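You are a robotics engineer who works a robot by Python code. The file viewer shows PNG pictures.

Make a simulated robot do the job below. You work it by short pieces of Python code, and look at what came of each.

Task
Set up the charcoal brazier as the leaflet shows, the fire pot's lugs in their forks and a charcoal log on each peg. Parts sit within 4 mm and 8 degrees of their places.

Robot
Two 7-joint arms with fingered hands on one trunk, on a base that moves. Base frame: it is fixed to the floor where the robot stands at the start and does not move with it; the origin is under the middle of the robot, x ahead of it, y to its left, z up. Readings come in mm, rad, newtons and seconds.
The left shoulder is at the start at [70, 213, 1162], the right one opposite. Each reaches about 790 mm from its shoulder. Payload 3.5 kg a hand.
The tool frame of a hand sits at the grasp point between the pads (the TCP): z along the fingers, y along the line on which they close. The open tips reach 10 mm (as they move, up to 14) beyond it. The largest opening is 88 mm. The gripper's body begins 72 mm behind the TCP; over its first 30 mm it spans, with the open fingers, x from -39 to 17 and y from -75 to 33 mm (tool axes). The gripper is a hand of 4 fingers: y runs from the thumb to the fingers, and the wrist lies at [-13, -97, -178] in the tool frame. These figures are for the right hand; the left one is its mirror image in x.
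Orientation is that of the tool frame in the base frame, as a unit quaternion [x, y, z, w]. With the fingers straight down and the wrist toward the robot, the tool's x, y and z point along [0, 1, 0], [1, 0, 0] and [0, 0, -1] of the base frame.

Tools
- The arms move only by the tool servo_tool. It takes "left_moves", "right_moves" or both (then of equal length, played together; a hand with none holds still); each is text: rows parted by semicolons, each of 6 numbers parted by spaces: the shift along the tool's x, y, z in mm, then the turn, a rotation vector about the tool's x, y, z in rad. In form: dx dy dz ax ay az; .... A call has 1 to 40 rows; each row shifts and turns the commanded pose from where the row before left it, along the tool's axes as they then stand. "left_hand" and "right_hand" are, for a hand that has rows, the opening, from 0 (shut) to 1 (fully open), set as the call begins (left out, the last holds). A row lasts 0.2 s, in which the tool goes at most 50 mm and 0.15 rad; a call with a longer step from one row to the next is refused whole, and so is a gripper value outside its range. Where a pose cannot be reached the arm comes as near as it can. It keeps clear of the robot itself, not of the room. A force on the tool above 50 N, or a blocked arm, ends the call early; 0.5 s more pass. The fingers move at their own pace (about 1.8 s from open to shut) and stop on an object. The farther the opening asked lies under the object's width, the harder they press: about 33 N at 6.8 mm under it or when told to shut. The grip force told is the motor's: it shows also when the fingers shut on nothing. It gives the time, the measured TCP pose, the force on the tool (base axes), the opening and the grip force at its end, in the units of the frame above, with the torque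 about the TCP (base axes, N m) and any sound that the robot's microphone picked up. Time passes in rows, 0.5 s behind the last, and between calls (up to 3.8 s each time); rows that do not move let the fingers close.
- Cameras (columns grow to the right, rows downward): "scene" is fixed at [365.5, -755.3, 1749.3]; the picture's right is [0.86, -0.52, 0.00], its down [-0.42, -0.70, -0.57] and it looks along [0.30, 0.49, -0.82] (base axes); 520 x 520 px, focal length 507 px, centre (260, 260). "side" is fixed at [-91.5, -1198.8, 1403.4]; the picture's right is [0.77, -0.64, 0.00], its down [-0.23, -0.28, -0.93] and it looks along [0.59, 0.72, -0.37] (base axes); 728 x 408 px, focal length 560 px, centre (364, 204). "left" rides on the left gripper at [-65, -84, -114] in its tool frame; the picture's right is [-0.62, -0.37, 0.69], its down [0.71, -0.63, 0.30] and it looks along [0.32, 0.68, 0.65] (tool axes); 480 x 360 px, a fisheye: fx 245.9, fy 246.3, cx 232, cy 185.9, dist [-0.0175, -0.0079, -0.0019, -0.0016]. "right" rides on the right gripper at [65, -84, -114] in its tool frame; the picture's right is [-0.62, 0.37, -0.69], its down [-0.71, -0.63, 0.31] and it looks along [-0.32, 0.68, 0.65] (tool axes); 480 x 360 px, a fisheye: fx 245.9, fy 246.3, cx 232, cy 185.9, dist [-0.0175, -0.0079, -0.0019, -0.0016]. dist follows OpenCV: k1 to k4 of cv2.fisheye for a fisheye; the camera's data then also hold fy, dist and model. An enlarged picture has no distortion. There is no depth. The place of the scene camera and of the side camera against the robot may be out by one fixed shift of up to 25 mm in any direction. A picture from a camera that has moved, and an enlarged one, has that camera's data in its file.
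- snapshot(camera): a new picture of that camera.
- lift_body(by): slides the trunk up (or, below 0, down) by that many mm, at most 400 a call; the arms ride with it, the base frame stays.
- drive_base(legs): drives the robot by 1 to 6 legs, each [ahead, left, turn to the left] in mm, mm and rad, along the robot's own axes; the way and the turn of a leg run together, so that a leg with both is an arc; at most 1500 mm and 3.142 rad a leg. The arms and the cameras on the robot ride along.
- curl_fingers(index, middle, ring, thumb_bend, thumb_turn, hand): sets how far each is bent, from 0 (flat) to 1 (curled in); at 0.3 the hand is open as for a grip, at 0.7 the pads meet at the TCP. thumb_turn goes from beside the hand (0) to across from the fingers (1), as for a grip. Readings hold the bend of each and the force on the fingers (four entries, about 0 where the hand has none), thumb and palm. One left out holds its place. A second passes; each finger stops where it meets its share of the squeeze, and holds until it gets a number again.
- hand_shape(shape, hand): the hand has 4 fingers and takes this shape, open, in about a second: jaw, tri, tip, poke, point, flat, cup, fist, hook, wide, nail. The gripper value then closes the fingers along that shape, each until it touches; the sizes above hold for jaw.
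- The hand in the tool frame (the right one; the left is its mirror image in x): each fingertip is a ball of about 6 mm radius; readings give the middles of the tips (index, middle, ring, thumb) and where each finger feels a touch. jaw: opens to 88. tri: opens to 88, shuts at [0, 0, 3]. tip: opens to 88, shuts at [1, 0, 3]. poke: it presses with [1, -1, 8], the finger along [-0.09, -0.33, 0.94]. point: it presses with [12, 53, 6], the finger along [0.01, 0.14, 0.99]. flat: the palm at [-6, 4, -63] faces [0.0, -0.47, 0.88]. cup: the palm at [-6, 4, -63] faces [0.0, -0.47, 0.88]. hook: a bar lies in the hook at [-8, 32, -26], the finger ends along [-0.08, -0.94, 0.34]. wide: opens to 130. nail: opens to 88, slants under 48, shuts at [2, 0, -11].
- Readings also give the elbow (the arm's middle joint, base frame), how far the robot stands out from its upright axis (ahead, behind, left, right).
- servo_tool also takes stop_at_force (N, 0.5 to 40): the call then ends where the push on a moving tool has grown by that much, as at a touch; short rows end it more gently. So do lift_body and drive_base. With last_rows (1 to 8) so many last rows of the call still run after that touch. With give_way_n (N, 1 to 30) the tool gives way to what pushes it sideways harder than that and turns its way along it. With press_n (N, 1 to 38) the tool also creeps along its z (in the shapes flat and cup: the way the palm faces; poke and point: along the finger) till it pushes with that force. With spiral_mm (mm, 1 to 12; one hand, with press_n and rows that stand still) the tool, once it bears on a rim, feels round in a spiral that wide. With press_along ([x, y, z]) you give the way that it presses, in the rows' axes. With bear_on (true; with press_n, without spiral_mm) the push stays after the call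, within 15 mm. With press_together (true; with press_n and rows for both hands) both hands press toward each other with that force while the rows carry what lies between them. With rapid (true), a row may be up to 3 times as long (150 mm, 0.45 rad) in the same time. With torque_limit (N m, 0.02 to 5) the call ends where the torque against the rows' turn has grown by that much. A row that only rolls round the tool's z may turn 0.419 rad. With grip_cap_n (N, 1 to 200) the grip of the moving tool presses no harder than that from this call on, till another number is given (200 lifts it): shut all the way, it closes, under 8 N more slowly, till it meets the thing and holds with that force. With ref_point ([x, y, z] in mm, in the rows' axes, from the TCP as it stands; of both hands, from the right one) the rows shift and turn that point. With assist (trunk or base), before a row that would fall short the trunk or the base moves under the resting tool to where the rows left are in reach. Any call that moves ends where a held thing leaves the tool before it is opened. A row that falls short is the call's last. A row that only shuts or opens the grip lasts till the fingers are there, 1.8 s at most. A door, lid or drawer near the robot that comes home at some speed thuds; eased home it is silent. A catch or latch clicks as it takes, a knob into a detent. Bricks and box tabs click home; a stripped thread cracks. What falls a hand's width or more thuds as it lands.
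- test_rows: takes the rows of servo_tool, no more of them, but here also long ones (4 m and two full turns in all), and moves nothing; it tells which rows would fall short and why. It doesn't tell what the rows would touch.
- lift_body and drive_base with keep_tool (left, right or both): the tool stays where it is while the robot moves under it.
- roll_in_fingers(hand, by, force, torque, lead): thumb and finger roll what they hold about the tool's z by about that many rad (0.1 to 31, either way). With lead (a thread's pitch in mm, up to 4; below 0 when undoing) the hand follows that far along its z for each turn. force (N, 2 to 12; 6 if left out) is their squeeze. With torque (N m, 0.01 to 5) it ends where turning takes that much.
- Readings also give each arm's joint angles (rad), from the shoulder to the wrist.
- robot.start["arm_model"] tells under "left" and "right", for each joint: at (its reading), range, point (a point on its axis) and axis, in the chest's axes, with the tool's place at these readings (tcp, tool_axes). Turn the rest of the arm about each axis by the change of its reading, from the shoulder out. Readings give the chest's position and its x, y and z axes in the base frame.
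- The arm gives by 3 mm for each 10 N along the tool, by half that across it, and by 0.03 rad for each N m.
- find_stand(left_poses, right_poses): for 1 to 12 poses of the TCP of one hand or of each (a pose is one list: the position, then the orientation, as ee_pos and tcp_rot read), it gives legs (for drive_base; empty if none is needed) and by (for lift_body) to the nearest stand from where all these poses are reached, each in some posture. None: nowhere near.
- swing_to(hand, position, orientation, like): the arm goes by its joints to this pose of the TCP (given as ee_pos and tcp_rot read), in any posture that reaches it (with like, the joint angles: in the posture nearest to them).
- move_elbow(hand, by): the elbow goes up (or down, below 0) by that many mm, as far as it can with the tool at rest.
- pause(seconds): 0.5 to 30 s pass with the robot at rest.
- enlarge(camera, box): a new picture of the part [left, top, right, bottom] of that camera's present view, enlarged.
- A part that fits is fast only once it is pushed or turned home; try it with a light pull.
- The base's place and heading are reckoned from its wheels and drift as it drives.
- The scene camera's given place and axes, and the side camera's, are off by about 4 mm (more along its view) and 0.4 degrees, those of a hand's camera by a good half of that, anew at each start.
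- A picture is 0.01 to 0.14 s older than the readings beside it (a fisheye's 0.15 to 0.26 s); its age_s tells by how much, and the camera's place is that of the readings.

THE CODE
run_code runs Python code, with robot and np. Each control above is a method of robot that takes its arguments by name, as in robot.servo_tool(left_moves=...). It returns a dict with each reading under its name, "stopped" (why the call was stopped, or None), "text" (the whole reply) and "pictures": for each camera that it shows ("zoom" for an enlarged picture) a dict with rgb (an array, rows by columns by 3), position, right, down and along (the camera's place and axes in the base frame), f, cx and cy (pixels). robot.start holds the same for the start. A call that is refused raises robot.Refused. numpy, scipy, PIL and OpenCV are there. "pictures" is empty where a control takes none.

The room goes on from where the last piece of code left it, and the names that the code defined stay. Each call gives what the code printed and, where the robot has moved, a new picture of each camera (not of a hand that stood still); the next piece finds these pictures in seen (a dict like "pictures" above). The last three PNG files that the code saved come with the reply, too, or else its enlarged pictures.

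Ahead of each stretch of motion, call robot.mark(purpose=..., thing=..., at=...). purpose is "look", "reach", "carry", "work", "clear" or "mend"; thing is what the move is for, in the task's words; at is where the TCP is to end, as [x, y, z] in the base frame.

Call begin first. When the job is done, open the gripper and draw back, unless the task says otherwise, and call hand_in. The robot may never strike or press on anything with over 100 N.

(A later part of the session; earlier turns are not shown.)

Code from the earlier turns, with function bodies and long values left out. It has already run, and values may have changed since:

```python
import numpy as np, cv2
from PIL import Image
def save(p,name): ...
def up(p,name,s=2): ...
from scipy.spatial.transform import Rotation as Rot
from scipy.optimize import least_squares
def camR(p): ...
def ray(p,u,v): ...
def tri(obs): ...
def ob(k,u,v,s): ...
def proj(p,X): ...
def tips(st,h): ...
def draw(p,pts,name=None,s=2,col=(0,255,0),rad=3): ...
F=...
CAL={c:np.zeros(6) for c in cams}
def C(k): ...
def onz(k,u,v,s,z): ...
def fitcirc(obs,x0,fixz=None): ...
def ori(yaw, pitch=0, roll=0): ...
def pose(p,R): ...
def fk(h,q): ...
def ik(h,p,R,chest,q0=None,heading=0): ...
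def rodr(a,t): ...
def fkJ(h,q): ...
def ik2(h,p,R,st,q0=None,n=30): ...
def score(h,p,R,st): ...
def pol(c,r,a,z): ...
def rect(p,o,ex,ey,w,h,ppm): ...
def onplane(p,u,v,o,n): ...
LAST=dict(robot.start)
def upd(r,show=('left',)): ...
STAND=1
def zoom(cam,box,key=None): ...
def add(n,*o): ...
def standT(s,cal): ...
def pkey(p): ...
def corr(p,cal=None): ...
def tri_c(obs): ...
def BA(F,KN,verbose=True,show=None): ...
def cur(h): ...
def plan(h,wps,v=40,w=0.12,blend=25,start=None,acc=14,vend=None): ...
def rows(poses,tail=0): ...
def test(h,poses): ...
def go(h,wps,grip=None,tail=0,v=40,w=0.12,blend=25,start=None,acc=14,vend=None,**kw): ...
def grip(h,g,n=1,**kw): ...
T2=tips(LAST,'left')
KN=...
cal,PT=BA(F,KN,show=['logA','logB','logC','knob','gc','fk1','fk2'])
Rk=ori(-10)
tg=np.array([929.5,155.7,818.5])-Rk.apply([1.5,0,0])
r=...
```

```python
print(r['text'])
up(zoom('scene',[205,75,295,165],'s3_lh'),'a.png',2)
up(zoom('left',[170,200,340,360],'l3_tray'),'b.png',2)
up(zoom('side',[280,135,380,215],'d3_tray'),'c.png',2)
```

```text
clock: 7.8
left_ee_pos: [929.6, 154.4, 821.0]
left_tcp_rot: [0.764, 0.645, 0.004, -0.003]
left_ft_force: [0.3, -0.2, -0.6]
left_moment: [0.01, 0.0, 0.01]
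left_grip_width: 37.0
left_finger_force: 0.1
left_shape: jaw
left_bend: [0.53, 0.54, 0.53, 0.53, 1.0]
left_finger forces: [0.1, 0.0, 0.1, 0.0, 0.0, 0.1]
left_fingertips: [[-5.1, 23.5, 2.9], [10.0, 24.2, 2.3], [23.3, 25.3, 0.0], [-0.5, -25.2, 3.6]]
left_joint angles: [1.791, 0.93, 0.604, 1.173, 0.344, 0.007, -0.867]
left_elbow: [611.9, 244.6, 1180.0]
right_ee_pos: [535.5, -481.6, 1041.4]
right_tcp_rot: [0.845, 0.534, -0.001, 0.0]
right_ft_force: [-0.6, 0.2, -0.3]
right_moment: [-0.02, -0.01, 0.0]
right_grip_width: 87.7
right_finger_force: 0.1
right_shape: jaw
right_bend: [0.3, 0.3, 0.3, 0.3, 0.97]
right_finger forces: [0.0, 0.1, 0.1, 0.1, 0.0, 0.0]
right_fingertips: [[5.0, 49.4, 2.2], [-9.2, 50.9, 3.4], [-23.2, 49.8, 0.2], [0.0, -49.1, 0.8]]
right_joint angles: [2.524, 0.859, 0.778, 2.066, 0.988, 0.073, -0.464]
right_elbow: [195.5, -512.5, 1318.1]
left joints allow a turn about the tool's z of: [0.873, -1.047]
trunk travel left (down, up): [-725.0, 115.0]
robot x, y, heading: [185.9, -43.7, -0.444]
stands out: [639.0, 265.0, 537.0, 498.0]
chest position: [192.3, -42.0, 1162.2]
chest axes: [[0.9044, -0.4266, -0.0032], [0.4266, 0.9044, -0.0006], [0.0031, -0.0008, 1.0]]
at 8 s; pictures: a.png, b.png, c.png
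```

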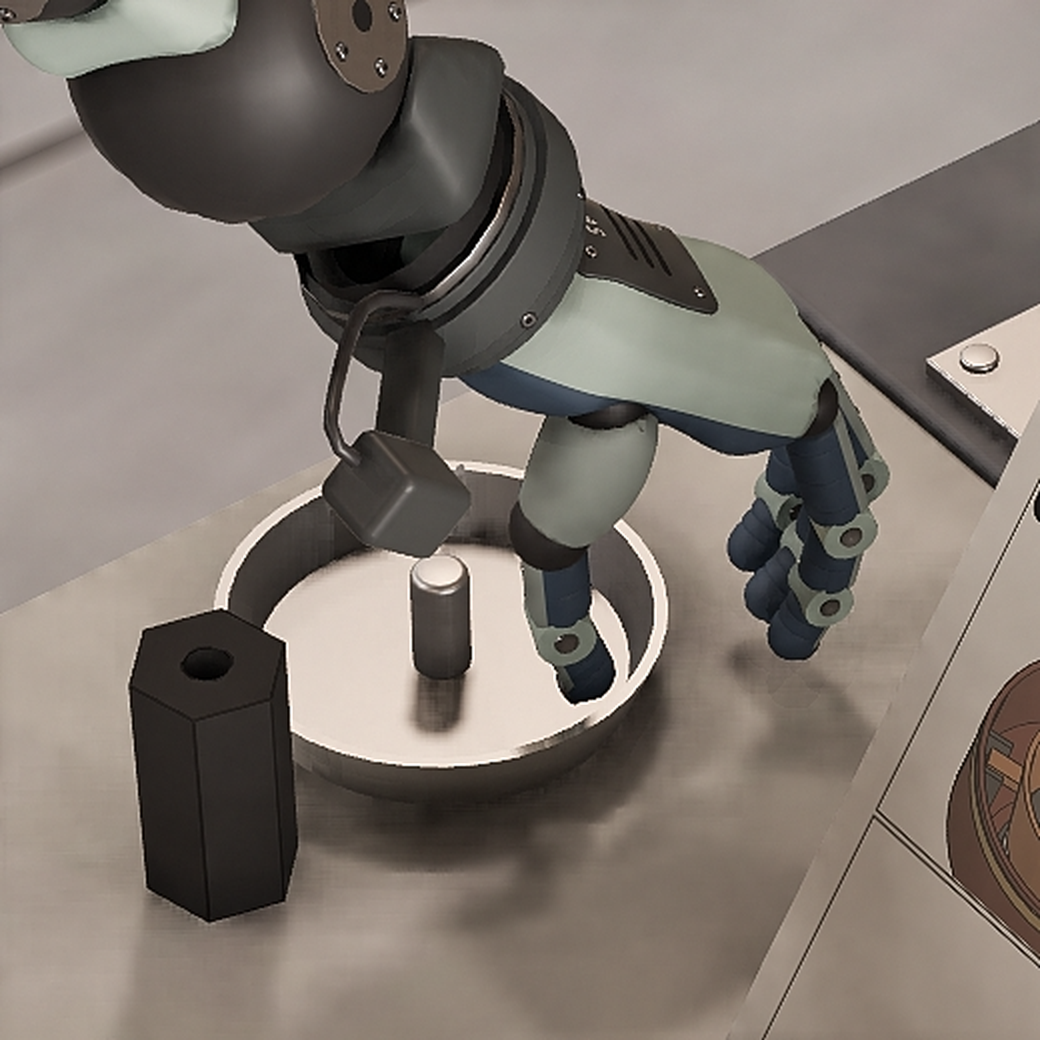

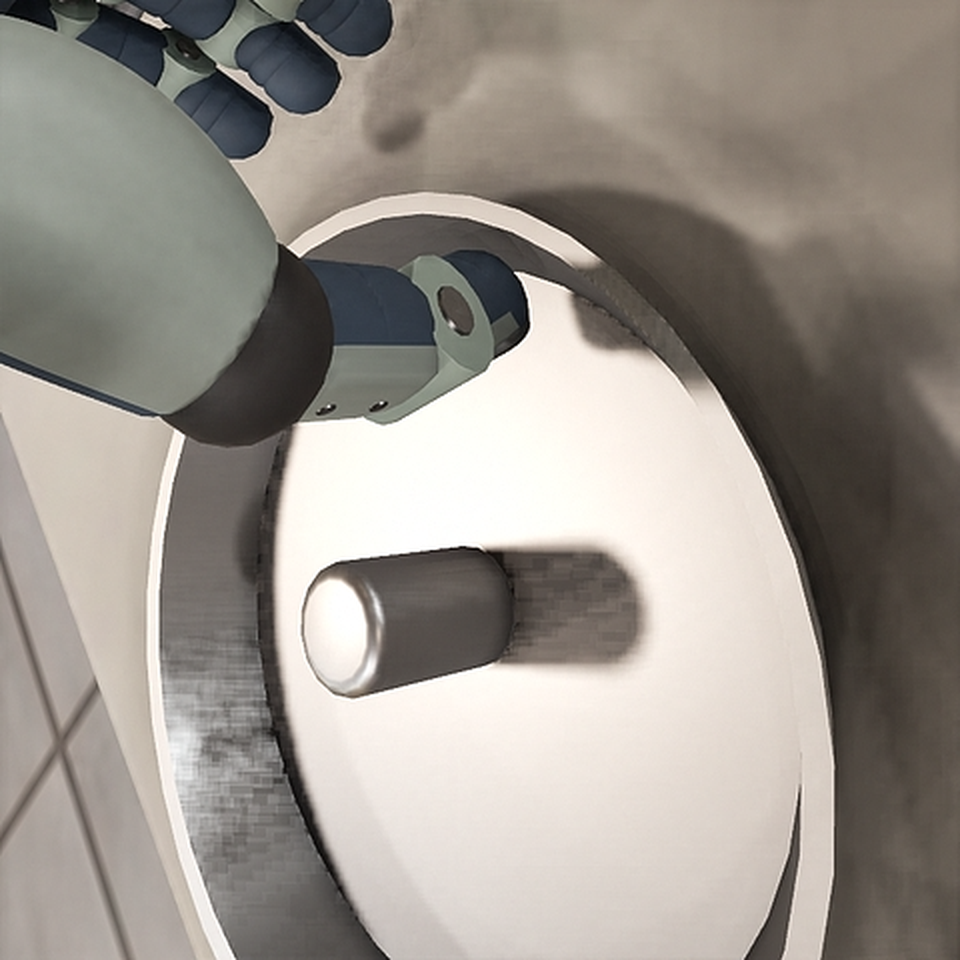

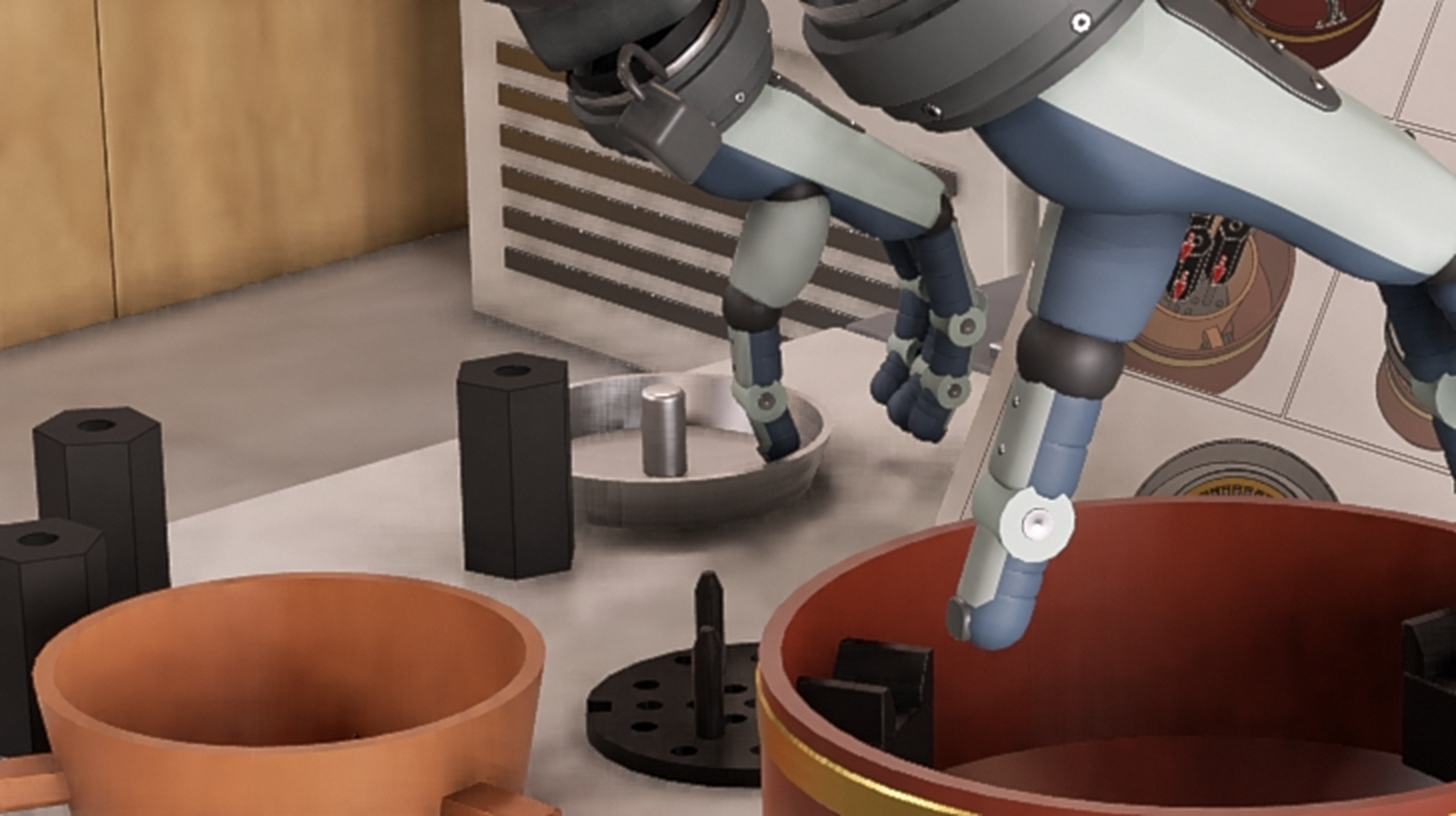

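```python
K2,e=tri_c([('s3_lh',440,570,2),('l3_tray',335,631,2),('d3_tray',663,391,2)]); print(K2,e,K2-PT['knob'])
print(tri_c([('s3_lh',207,663,2),('d3_tray',512,370,2)]),PT['logC'])
def snap(cam):
    p=robot.snapshot(camera=cam)['pictures'][cam]; p['cam']=cam; p['stand']=STAND; return p
def diffshow(a,b,name,s=2):
    A=cv2.GaussianBlur(a.astype(np.float32),(0,0),1); B=cv2.GaussianBlur(b.astype(np.float32),(0,0),1)
    B*=np.median(A)/np.median(B); d=np.clip(np.abs(A-B).max(2)*4,0,255).astype(np.uint8)
    Image.fromarray(d).resize((d.shape[1]*s,d.shape[0]*s)).save(name)
diffshow(robot.start['pictures']['scene']['rgb'],snap('scene')['rgb'],'a.png')
```

```text
[885.74644218 193.54668106 829.03652576] [0.4414555923753727, 0.3812487818125223, 0.07679914698573363] [-43.56214156  37.84436363   0.51234176]
(array([809.39832449, 163.26436672, 859.6019953 ]), [0.06561223570388248, 0.06561223570370833]) [809.49987677 163.42863871 859.43690439]
at 8 s; pictures: a.png
```

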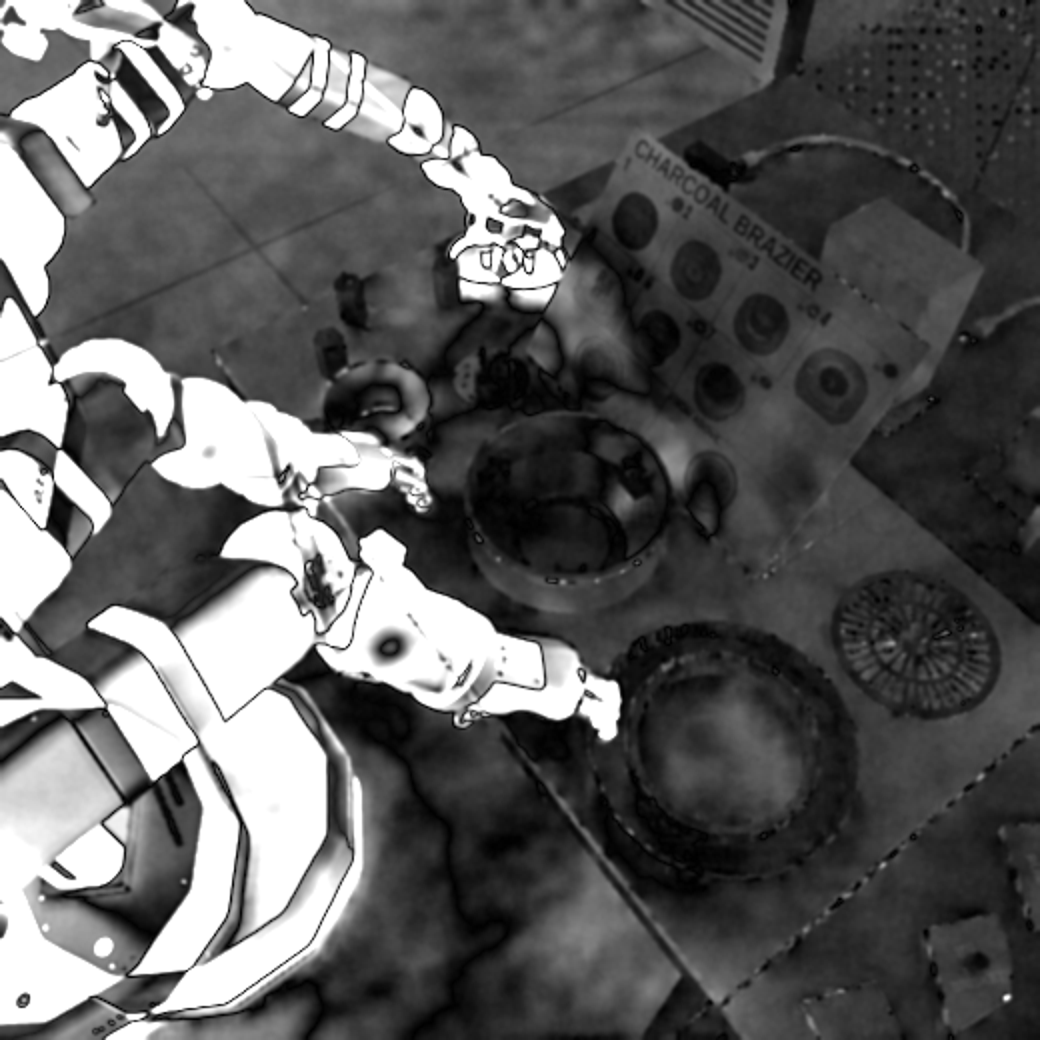

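```python
CH={}
_go=go
def go(h,wps,**kw):
    p0,r0=kw.get('start') or cur(h)
    if h not in CH: CH[h]=cur(h)
    r=_go(h,wps,**kw)
    p1=np.array(wps[-1][0],float); r1=[w[1] for w in wps if w[1] is not None]; r1=r1[-1] if r1 else r0
    cp,cr=CH[h]; CH[h]=(cp+cr.apply(r0.inv().apply(p1-p0)),cr*(r0.inv()*r1))
    print('  vs chain',(cur(h)[0]-CH[h][0]).round(1),np.degrees((cur(h)[1]*CH[h][1].inv()).as_rotvec()).round(2))
    if r['stopped']: CH.pop(h)
    return r
Rk=ori(-15)
tg=np.array([K2[0],K2[1],819.0])-Rk.apply([1.5,0,0])
p0=cur('left')[0]
robot.mark(purpose='mend',thing='ash tray',at=tg.tolist())
r=go('left',[([p0[0],p0[1],853],None),([tg[0],tg[1],853],Rk),(tg,Rk)],v=25,acc=10,blend=14)
p=corr(zoom('left',[190,170,330,310],'l4_tray')); draw(p,[K2],'a.png')
```

```text
t=9.9 stopped=None
 left pos [885.5, 191.6, 817.3] yaw -15.3 z-axis [-0.006 -0.002 -1.   ] F [1.0, 0.6, 0.2] M [0.01, 0.02, 0.02] grip 37.0/0.1N
  rows 8 err [ 0.1 -0.5 -1.7] [-0.12  0.34 -0.27]
  > left joints allow a turn about the tool's z of: [1.047, -1.571]
  vs chain [ 0.1 -0.5 -1.7] [-0.12  0.34 -0.27]
at 10 s; pictures: scene, left, side, a.png
```

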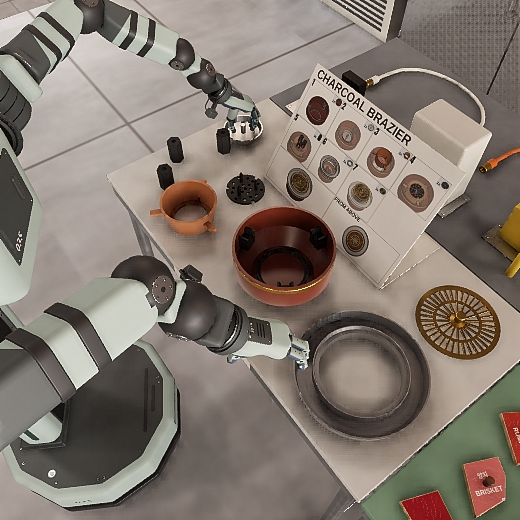

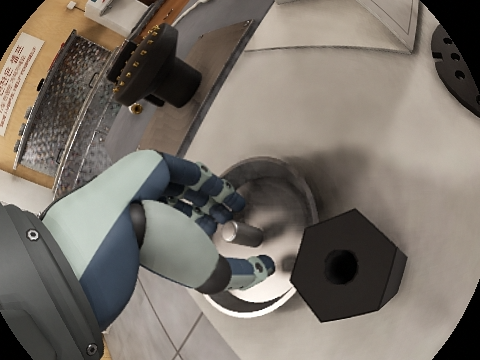

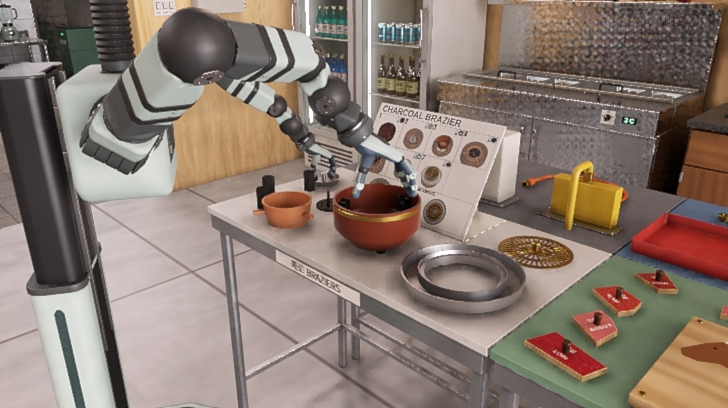

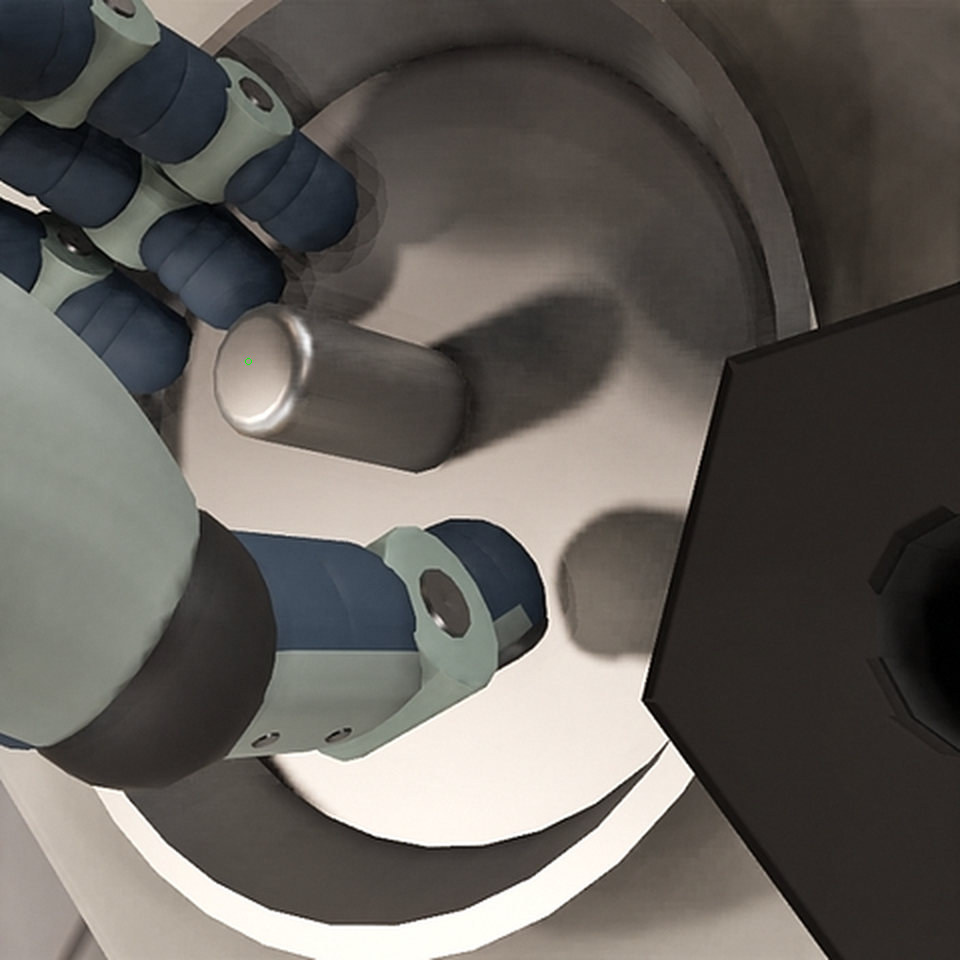

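```python
robot.mark(purpose='reach',thing='ash tray',at=tg.tolist())
r=grip('left',0.0,grip_cap_n=20)
print('bowl outer',fitcirc([('s_bowl',2,[(510,90),(60,450),(964,450),(700,126),(300,135),(520,814)]),('d_bowl',2,[(700,41),(240,195),(1157,210),(720,368)]),('r_bowl',3,[(590,273),(1085,760)]),('l1_bowl',2,[(450,266),(802,495),(6,560),(350,805)])],[700,-200,900,110]))
print('bowl inner',fitcirc([('s_bowl',2,[(510,106),(83,450),(943,450),(520,798)]),('d_bowl',2,[(263,200),(1133,212),(720,357)]),('r_bowl',3,[(405,540),(900,1140)]),('l1_bowl',2,[(450,278),(771,495),(17,560),(350,790)])],[700,-200,900,110]))
print('seat', fitcirc([('s_bowl',2,[(500,502),(305,665),(689,665)]),('r_bowl',3,[(500,697),(708,910)]),('l1_bowl',2,[(335,508),(482,600),(195,610),(335,709)])],[700,-200,820,50]))
print('seat outer', fitcirc([('s_bowl',2,[(500,460),(271,655),(726,655)]),('l1_bowl',2,[(340,488),(517,598),(170,610)])],[700,-200,820,50]))
up(zoom('scene',[205,80,285,160],'s5_lh'),'a.png',2)
up(zoom('side',[290,140,350,200],'d5_lh'),'b.png',2)
up(zoom('left',[130,140,310,320],'l5_tray'),'c.png',2)
```

```text
t=11.6 stopped=None
 left pos [885.5, 191.5, 817.0] yaw -15.3 z-axis [-0.006 -0.002 -1.   ] F [0.1, 0.5, -0.2] M [0.02, -0.06, 0.0] grip 6.8/20.2N
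  tips [[-5.3, 5.0, 3.0], [10.4, 9.2, 2.9], [22.8, 3.0, -0.3], [0.4, -8.8, 0.6]] [7.8, 8.6, 0.1, 0.0, 11.4, 0.0] [0.7, 0.67, 0.71, 0.66, 1.0]
  > left joints allow a turn about the tool's z of: [1.047, -1.571]
bowl outer (array([ 724. , -249.5,  914.3,  104.7]), np.float64(1.4))
bowl inner (array([ 723.9, -249.7,  915. ,   99.6]), np.float64(0.8))
seat (array([ 723.6, -250. ,  820.3,   48.1]), np.float64(0.7))
seat outer (array([ 723.9, -249. ,  824.7,   56.9]), np.float64(0.6))
at 12 s; pictures: scene, left, side, a.png, b.png, c.png
```

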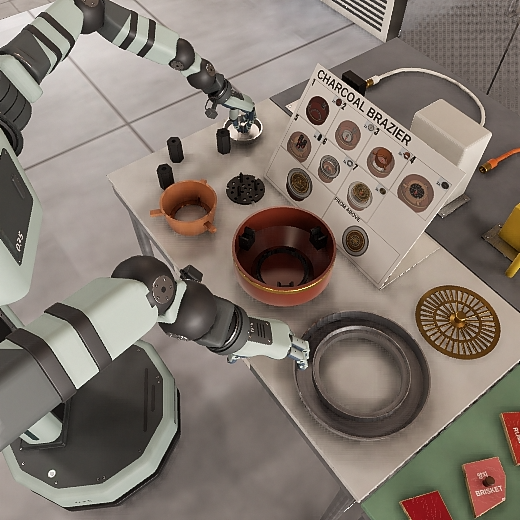

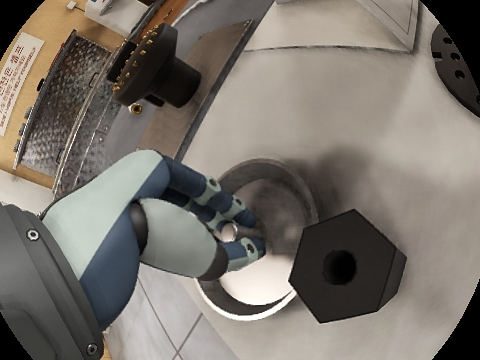

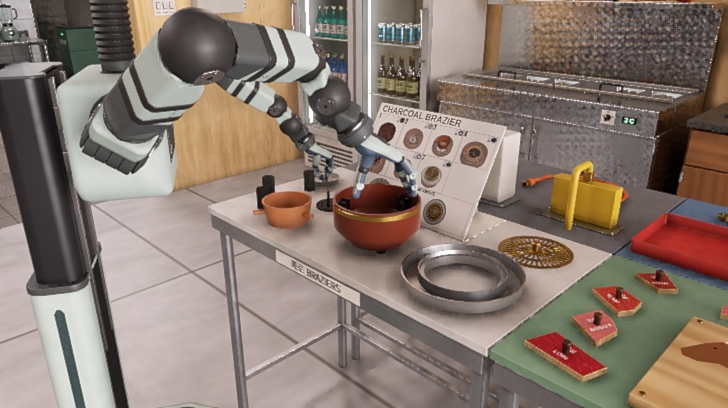

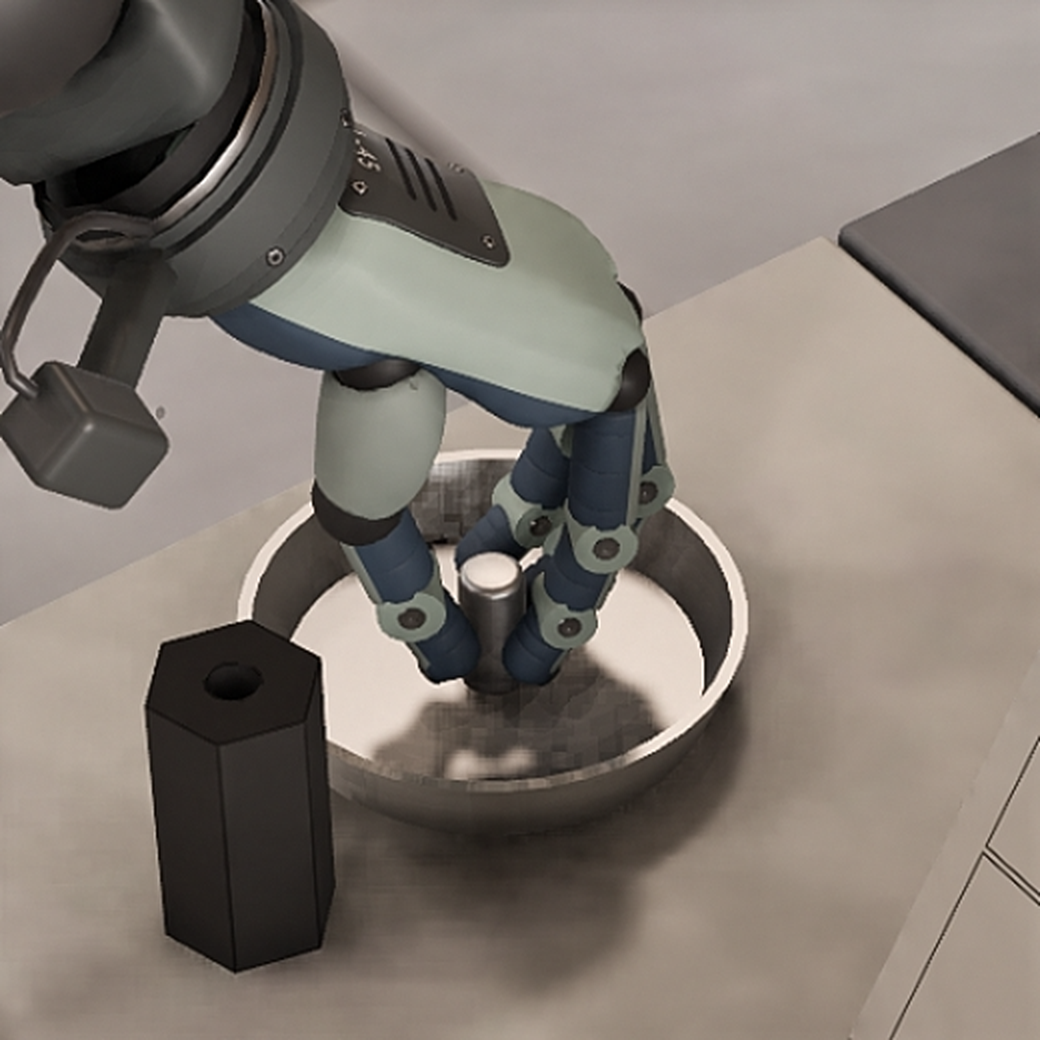

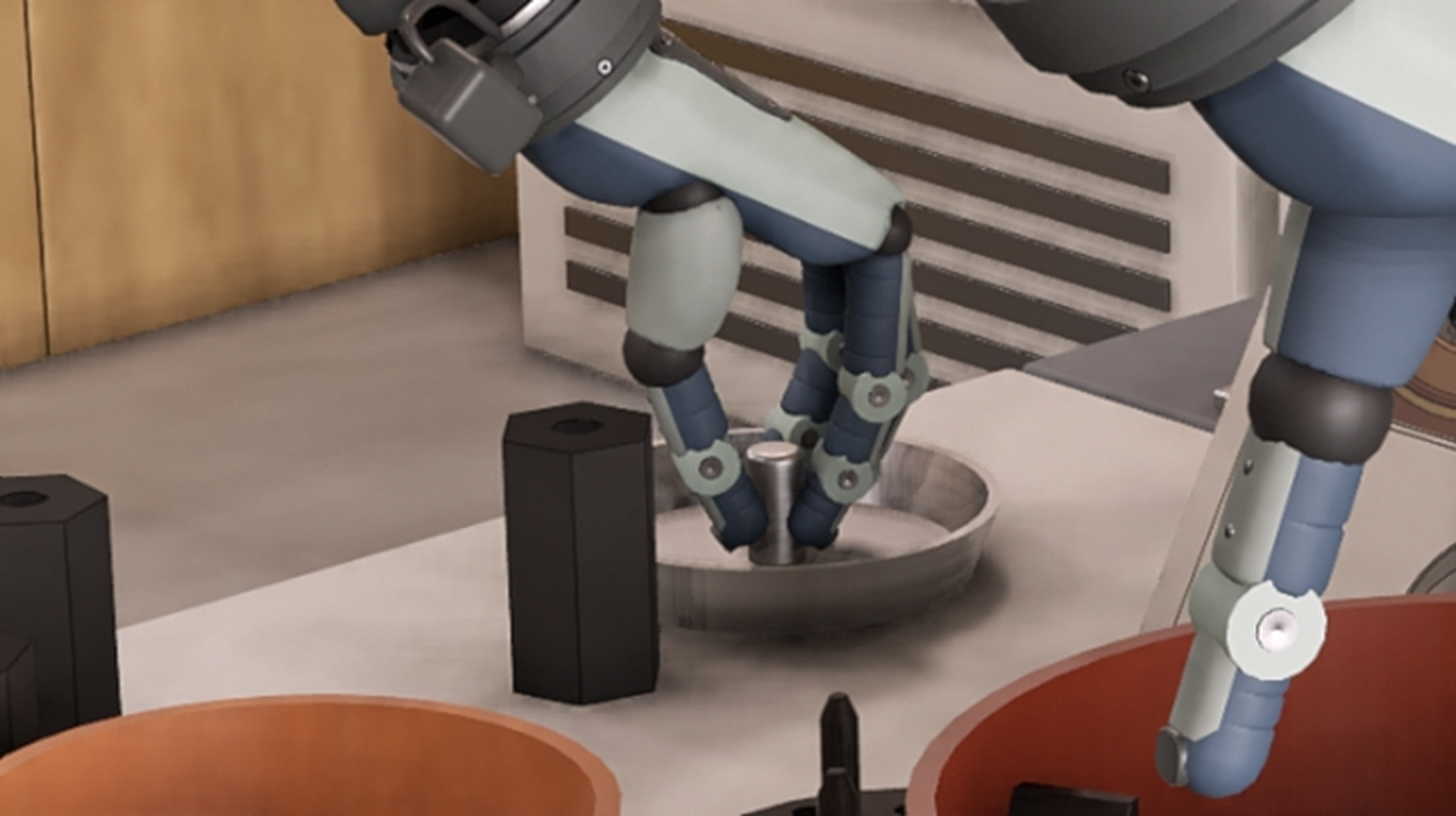

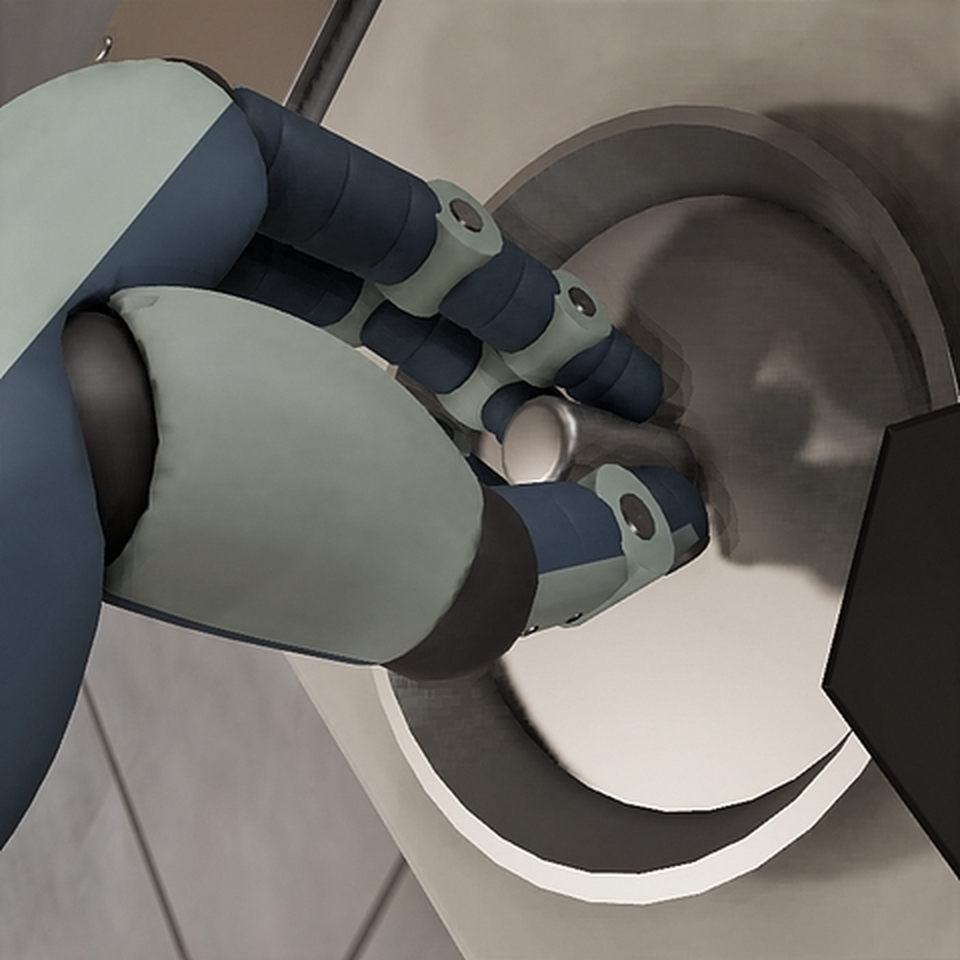

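```python
def totool(h,P): p,R=cur(h); return R.inv().apply(np.array(P)-p)
for n,o in {'thumbIP':[('s5_lh',411,619,2),('d5_lh',711,467,2),('l5_tray',637,515,2)],'idxDIP':[('s5_lh',570,628,2),('d5_lh',848,478,2),('l5_tray',582,300,2)],'idxPIP':[('s5_lh',607,549,2),('d5_lh',879,396,2),('l5_tray',466,213,2)],
  'thumbMCP':[('s5_lh',356,503,2),('d5_lh',663,350,2),('l5_tray',440,580,2)],'idxMCP':[('s5_lh',622,380,2),('d5_lh',886,229,2)],'knob':[('s5_lh',491,570,2),('d5_lh',773,450,2),('l5_tray',533,443,2)],'camcorner':[('s5_lh',121,509,2),('d5_lh',499,176,2)]}.items():
    P,e=tri_c(o); print(n,totool('left',P).round(1),np.round(e,1),P.round(1))
def fitcirc3(obs,c0,r0,fixr=False,tiltw=0.0):
    def res(x):
        n=np.array([x[4],x[5],1.]); n/=np.linalg.norm(n); r=[]
        for k,s,pts in obs:
            p=C(k)
            for u,v in pts:
                P=onplane(p,u/s,v/s,x[:3],n); r.append(np.linalg.norm(P-x[:3])-x[3])
        return r+[(x[3]-r0)*(3 if fixr else 0),x[4]*tiltw,x[5]*tiltw]
    s=least_squares(res,list(c0)+[r0,0,0]); n=np.array([s.x[4],s.x[5],1]); n/=np.linalg.norm(n)
    print('circle c',s.x[:3].round(1),'r %.1f'%s.x[3],'tilt deg',np.degrees(s.x[4:]).round(1),'maxres %.1f'%np.abs(s.fun).max()); return s.x[:3],n,s.x[3]
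c,n,_=fitcirc3([('s5_lh',2,[(480,449),(238,605),(748,610),(490,791)]),('l5_tray',2,[(700,105),(958,420),(630,904),(383,690)]),('d5_lh',2,[(999,495),(770,572)])],[886,193,817],53.3)
print(totool('left',c),cur('left')[1].inv().apply(n))
BOWL=np.array([723.9,-249.7])
Rb=ori(-55); p0=cur('left')[0]
tg=np.array([*BOWL,890])-Rb.apply([1.5,0,0])
wps=[([p0[0],p0[1],905],None),([815,110,955],ori(-25)),([tg[0],tg[1]+20,965],Rb),([tg[0],tg[1],940],Rb),(tg,Rb)]
test('left',plan('left',wps,blend=35))
robot.mark(purpose='carry',thing='ash tray',at=[float(BOWL[0]),float(BOWL[1]),835])
r=go('left',wps,blend=35,acc=12)
```

```text
thumbIP [ -7.3 -20.8 -13.6] [0.4 0.8 1.2] [863.6 189.9 830.7]
idxDIP [-12.4  11.6  -8.3] [0.3 0.3 0.2] [893.5 176.5 825.3]
idxPIP [-13.7  19.3 -27.8] [0.2 0.2 0.3] [900.7 173.2 844.7]
thumbMCP [ -1.9 -29.5 -41.7] [0.4 0.5 0.5] [856.8 197.5 858.8]
idxMCP [-11.1  23.3 -67. ] [0.4 0.4] [905.4 174.8 884. ]
knob [  3.4  -1.1 -12.1] [1.  0.4 1.4] [885.4 195.1 829.1]
camcorner [ -71.5  -89.7 -108.9] [0.2 0.2] [780.7 146.4 926.6]
circle c [885.8 196.1 816.7] r 53.5 tilt deg [-2.4  2.9] maxres 1.5
[ 4.48965619 -0.94735645  0.27271299] [ 0.03379721 -0.0590373  -0.99768349]
20 rows: every row is in reach
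left fingertips at the last pose, as now bent (base frame): [[721.0, -258.0, 887.0], [736.0, -252.0, 887.0], [743.0, -240.0, 890.0], [717.0, -243.0, 889.0]]
t=16.8 stopped=None
 left pos [722.8, -251.1, 891.3] yaw -54.7 z-axis [ 0.009 -0.001 -1.   ] F [-0.3, 0.7, -1.1] M [0.01, 0.0, 0.02] grip 1.3/19.4N
  rows 20 err [ 0.1 -0.5  1.3] [-0.08 -0.51  0.28]
  > left joints allow a turn about the tool's z of: [1.745, -1.571]
  vs chain [-1.4 -0.2  1.2] [-0.2  -0.16 -0.  ]
at 17 s; pictures: scene, left, side
```

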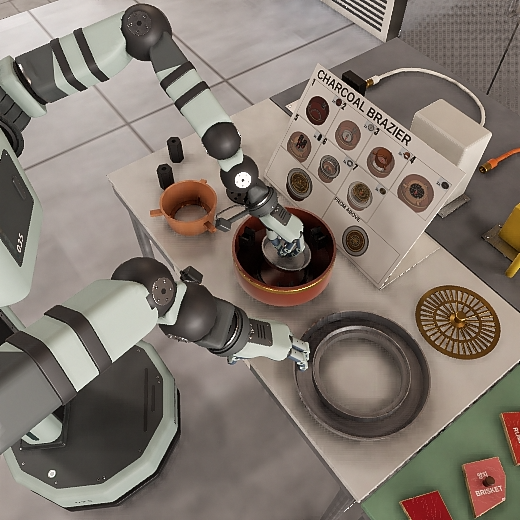

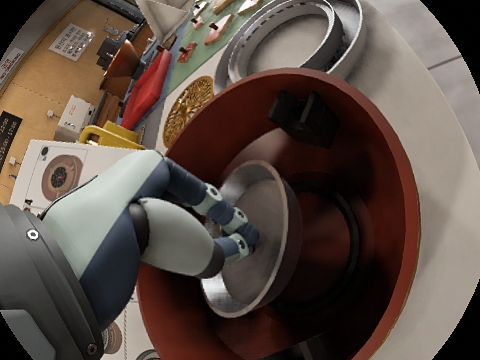

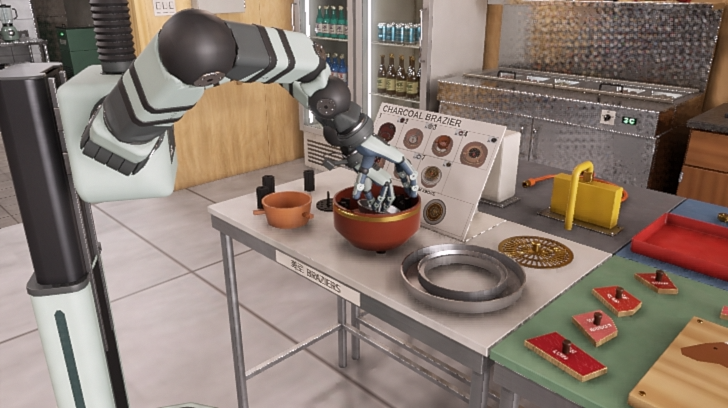

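```python
print(r['left_fingertips'],r['left_finger forces'],r['left_bend'],r['left_joint angles'])
up(zoom('scene',[245,205,330,290],'s6'),'a.png',2)
up(zoom('side',[345,170,415,225],'d6'),'b.png',2)
up(zoom('left',[170,150,370,330],'l6'),'c.png',2)
```

```text
[[-4.1, -4.6, 0.2], [6.5, 13.1, 5.4], [22.6, -0.7, 0.0], [4.1, -6.5, 1.2]] [0.0, 14.5, 0.1, 0.0, 19.0, 0.1] [0.74, 0.62, 0.72, 0.68, 1.0] [1.915, 0.298, 0.874, 1.607, 0.517, 0.168, -0.768]
at 17 s; pictures: a.png, b.png, c.png
```

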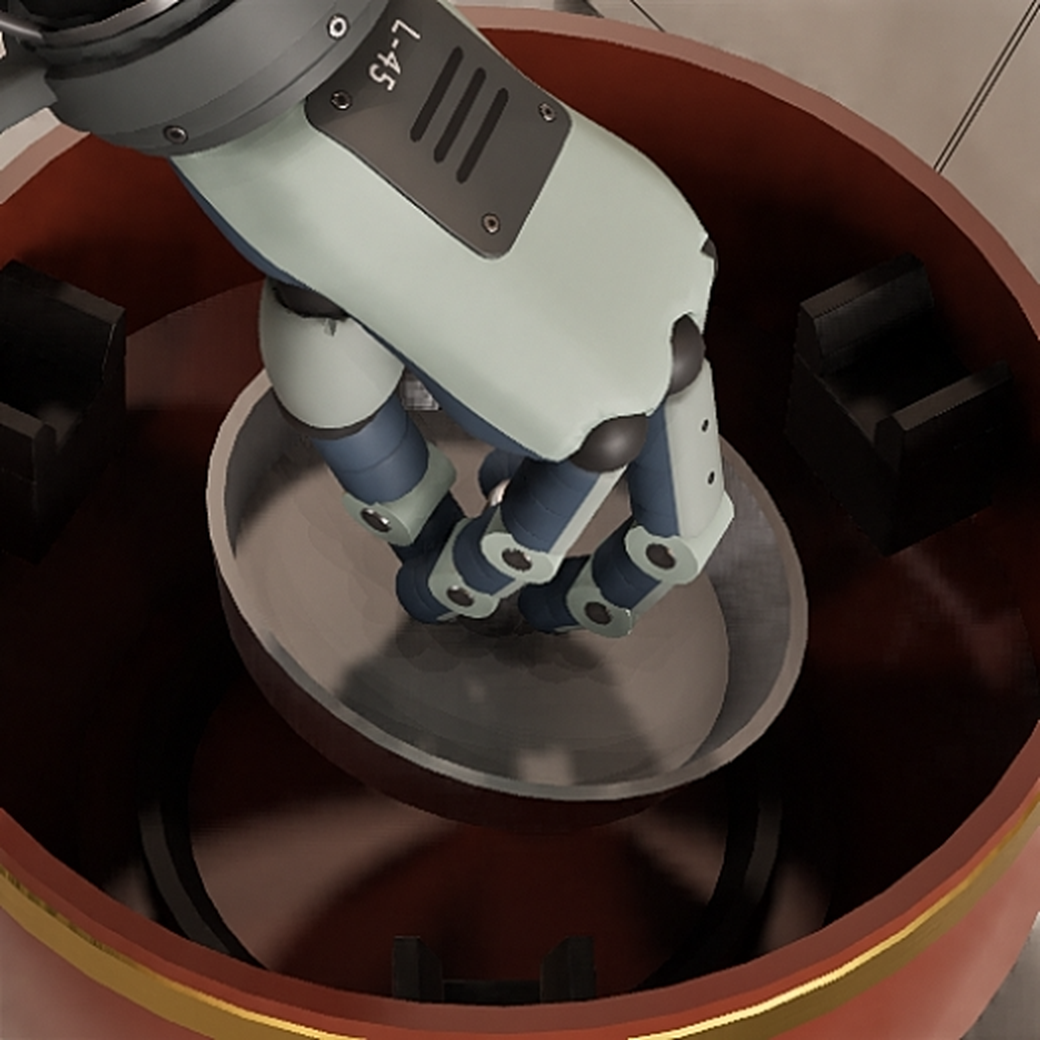

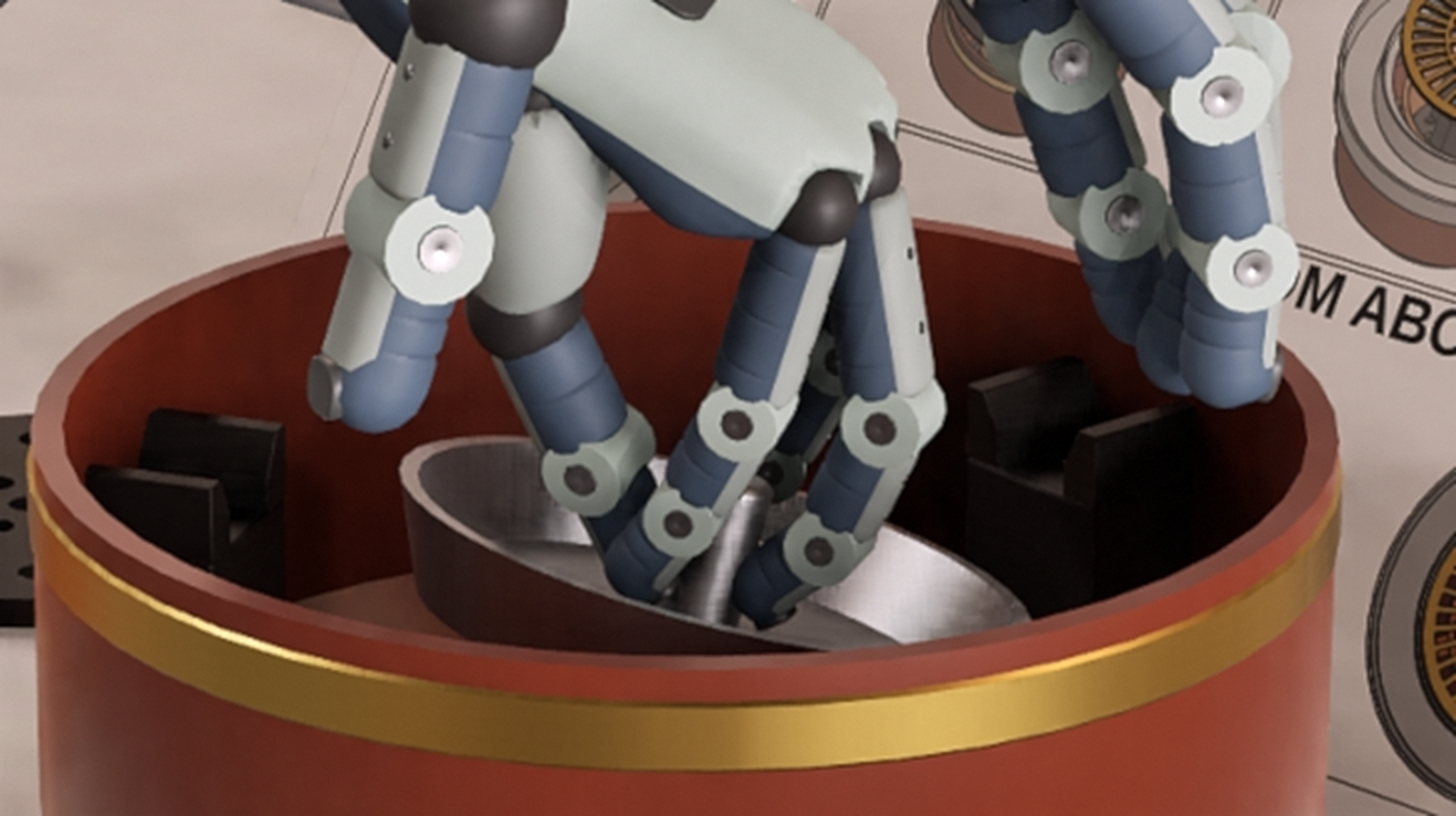

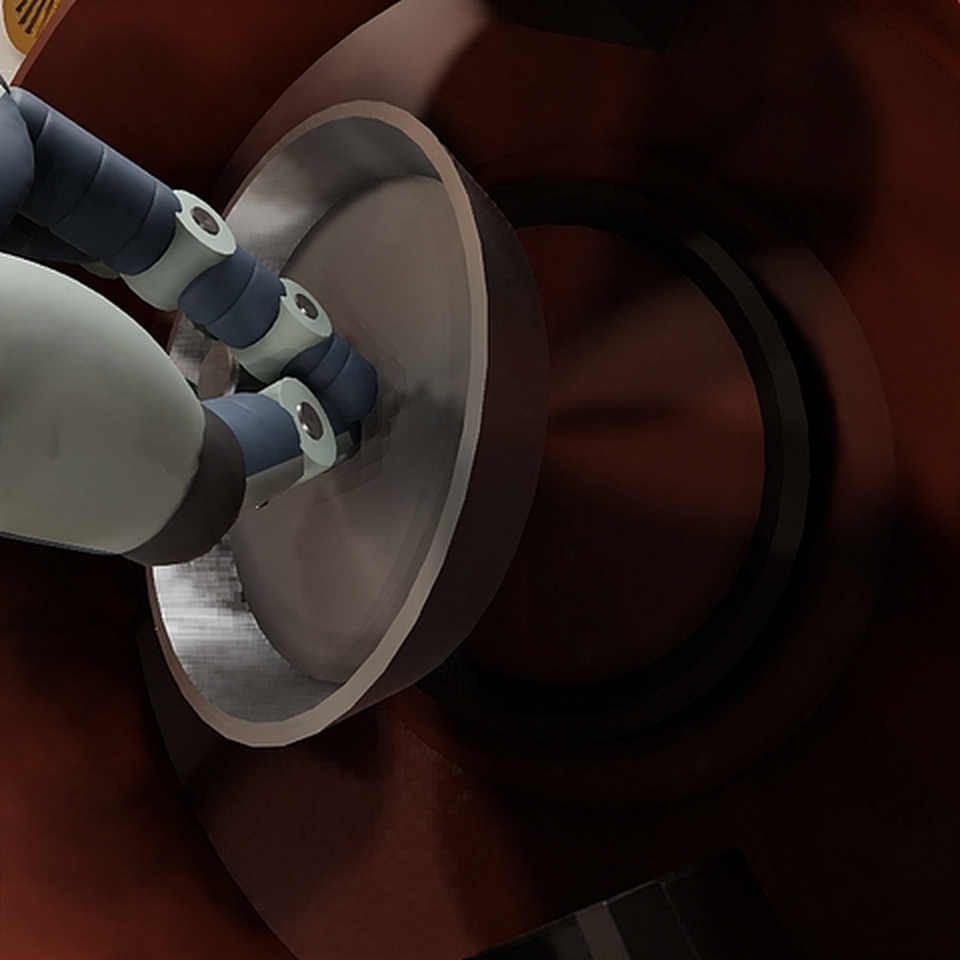

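```python
c,n,_=fitcirc3([('s6',2,[(207,495),(807,610),(570,799),(330,715),(740,455),(250,380)]),('l6',2,[(360,100),(489,330),(265,747),(148,590),(425,600),(240,185)]),('d6',2,[(399,470),(490,436),(1010,590)])],[724,-250,890],53.3)
ct=totool('left',c); nt=cur('left')[1].inv().apply(n); print(ct,nt)
print('seat', fitcirc([('s6',2,[(188,830),(729,830)]),('l6',2,[(560,223),(765,460),(560,684)]),('l1_bowl',2,[(335,508),(482,600),(195,610),(335,709)])],[700,-200,820,50]))
print('floor edge', fitcirc([('s_bowl',2,[(500,439),(769,665),(233,640)]),('l6',2,[(895,470),(600,808)]),('l1_bowl',2,[(340,470),(557,598),(147,610)])],[700,-200,820,65]))
def level(R,nt):
    n=R.apply(nt); ax=np.cross(n,[0,0,1.]); s=np.linalg.norm(ax)
    return Rot.from_rotvec(ax/s*np.arcsin(s))*R if s>1e-9 else R
Rl=level(cur('left')[1],nt); pl=np.array([*BOWL,836.5])-Rl.apply(ct)
print(pl,Rl.as_matrix().T.round(2))
for nm,P in {'cam':[-71.5,-89.7,-108.9],'flange':[-18,-60,-85],'flangeR':[44,-60,-85],'flangelow':[13,-78,-80],'ringMCP':[39,25,-65],'knuckle':[10,35,-65],'wrist':[13,-97,-178]}.items():
    W=pl+Rl.apply(P); print(nm,'r %.0f z %.0f ang %.0f'%(np.linalg.norm(W[:2]-BOWL),W[2],np.degrees(np.arctan2(*(W[:2]-BOWL)[::-1]))))
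```

```text
circle c [ 732.  -248.8  890.5] r 52.8 tilt deg [15.7 -3.4] maxres 0.7
[8.78478678 3.41839247 0.87123063] [ 0.18932352  0.20491681 -0.96029459]
seat (array([ 723.9, -250.3,  819.4,   47.9]), np.float64(1.0))
floor edge (array([ 724.3, -250.1,  820.4,   67.3]), np.float64(0.8))
[ 714.84553282 -252.00255911  834.97298518] [[ 0.79  0.58  0.19]
 [ 0.55 -0.81  0.2 ]
 [ 0.27 -0.06 -0.96]]
cam r 149 z 908 ang 166
flange r 89 z 901 ang 153
flangeR r 83 z 913 ang 112
flangelow r 97 z 898 ang 131
ringMCP r 18 z 910 ang 13
knuckle r 21 z 906 ang -89
wrist r 138 z 988 ang 137
at 17 s; pictures: none, as the robot has not moved
```

```python
Rc=cur('left')[1]; Rh=Rot.from_rotvec(0.5*(Rl*Rc.inv()).as_rotvec())*Rc
piv=np.array([7.5,3.4,2.0])
pl=np.array([*BOWL,835.5])-Rh.apply(piv); print(pl)
robot.mark(purpose='carry',thing='ash tray',at=pl.tolist())
r=go('left',[(pl+[0,0,15],Rh)],v=20,acc=8)
if not r['stopped']:
    r=go('left',[(pl+[0,0,-2.5],Rh)],v=4,acc=4,stop_at_force=4)
print(r['left_fingertips'],r['left_finger forces'])
up(zoom('scene',[245,212,330,297],'s7'),'a.png',2)
up(zoom('left',[150,140,350,340],'l7'),'c.png',2)
```

```text
[ 715.60809893 -251.21258455  836.3754796 ]
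t=18.2 stopped=None
 left pos [714.3, -250.7, 851.0] yaw -55.6 z-axis [ 0.145 -0.028 -0.989] F [0.1, -0.5, -1.3] M [0.01, 0.01, 0.03] grip 1.3/20.0N
  rows 5 err [-1.3  0.5 -0.4] [ 0.19 -0.15 -0.5 ]
  > left joints allow a turn about the tool's z of: [2.094, -1.571]
  vs chain [-2.6  0.2  0.8] [-0.01 -0.31 -0.5 ]
t=20.1 stopped=stopped in row 6 (left hand): the force on the tool changed by as much as was asked; the commanded pose now lies on the row's line, as far along as the tool got
 left pos [715.4, -251.7, 837.2] yaw -54.8 z-axis [ 0.138 -0.031 -0.99 ] F [-0.1, -1.0, -0.3] M [-0.04, -0.03, 0.01] grip 0.8/19.6N
  rows 6 err [-0.2 -0.5  3.3] [-0.11  0.26  0.2 ]
  > left joints allow a turn about the tool's z of: [1.92, -1.571]
  > stopped in row 6 (left hand): the force on the tool changed by as much as was asked; the commanded pose now lies on the row's line, as far along as the tool got
  vs chain [-2.7 -0.3  4.1] [-0.12 -0.05 -0.3 ]
[[-4.1, -4.6, 0.2], [12.6, 11.1, 3.6], [22.6, -0.7, 0.0], [3.5, -5.7, 0.9]] [0.0, 13.5, 0.1, 0.1, 25.8, 0.0]
at 20 s; pictures: scene, left, side, a.png, c.png
```

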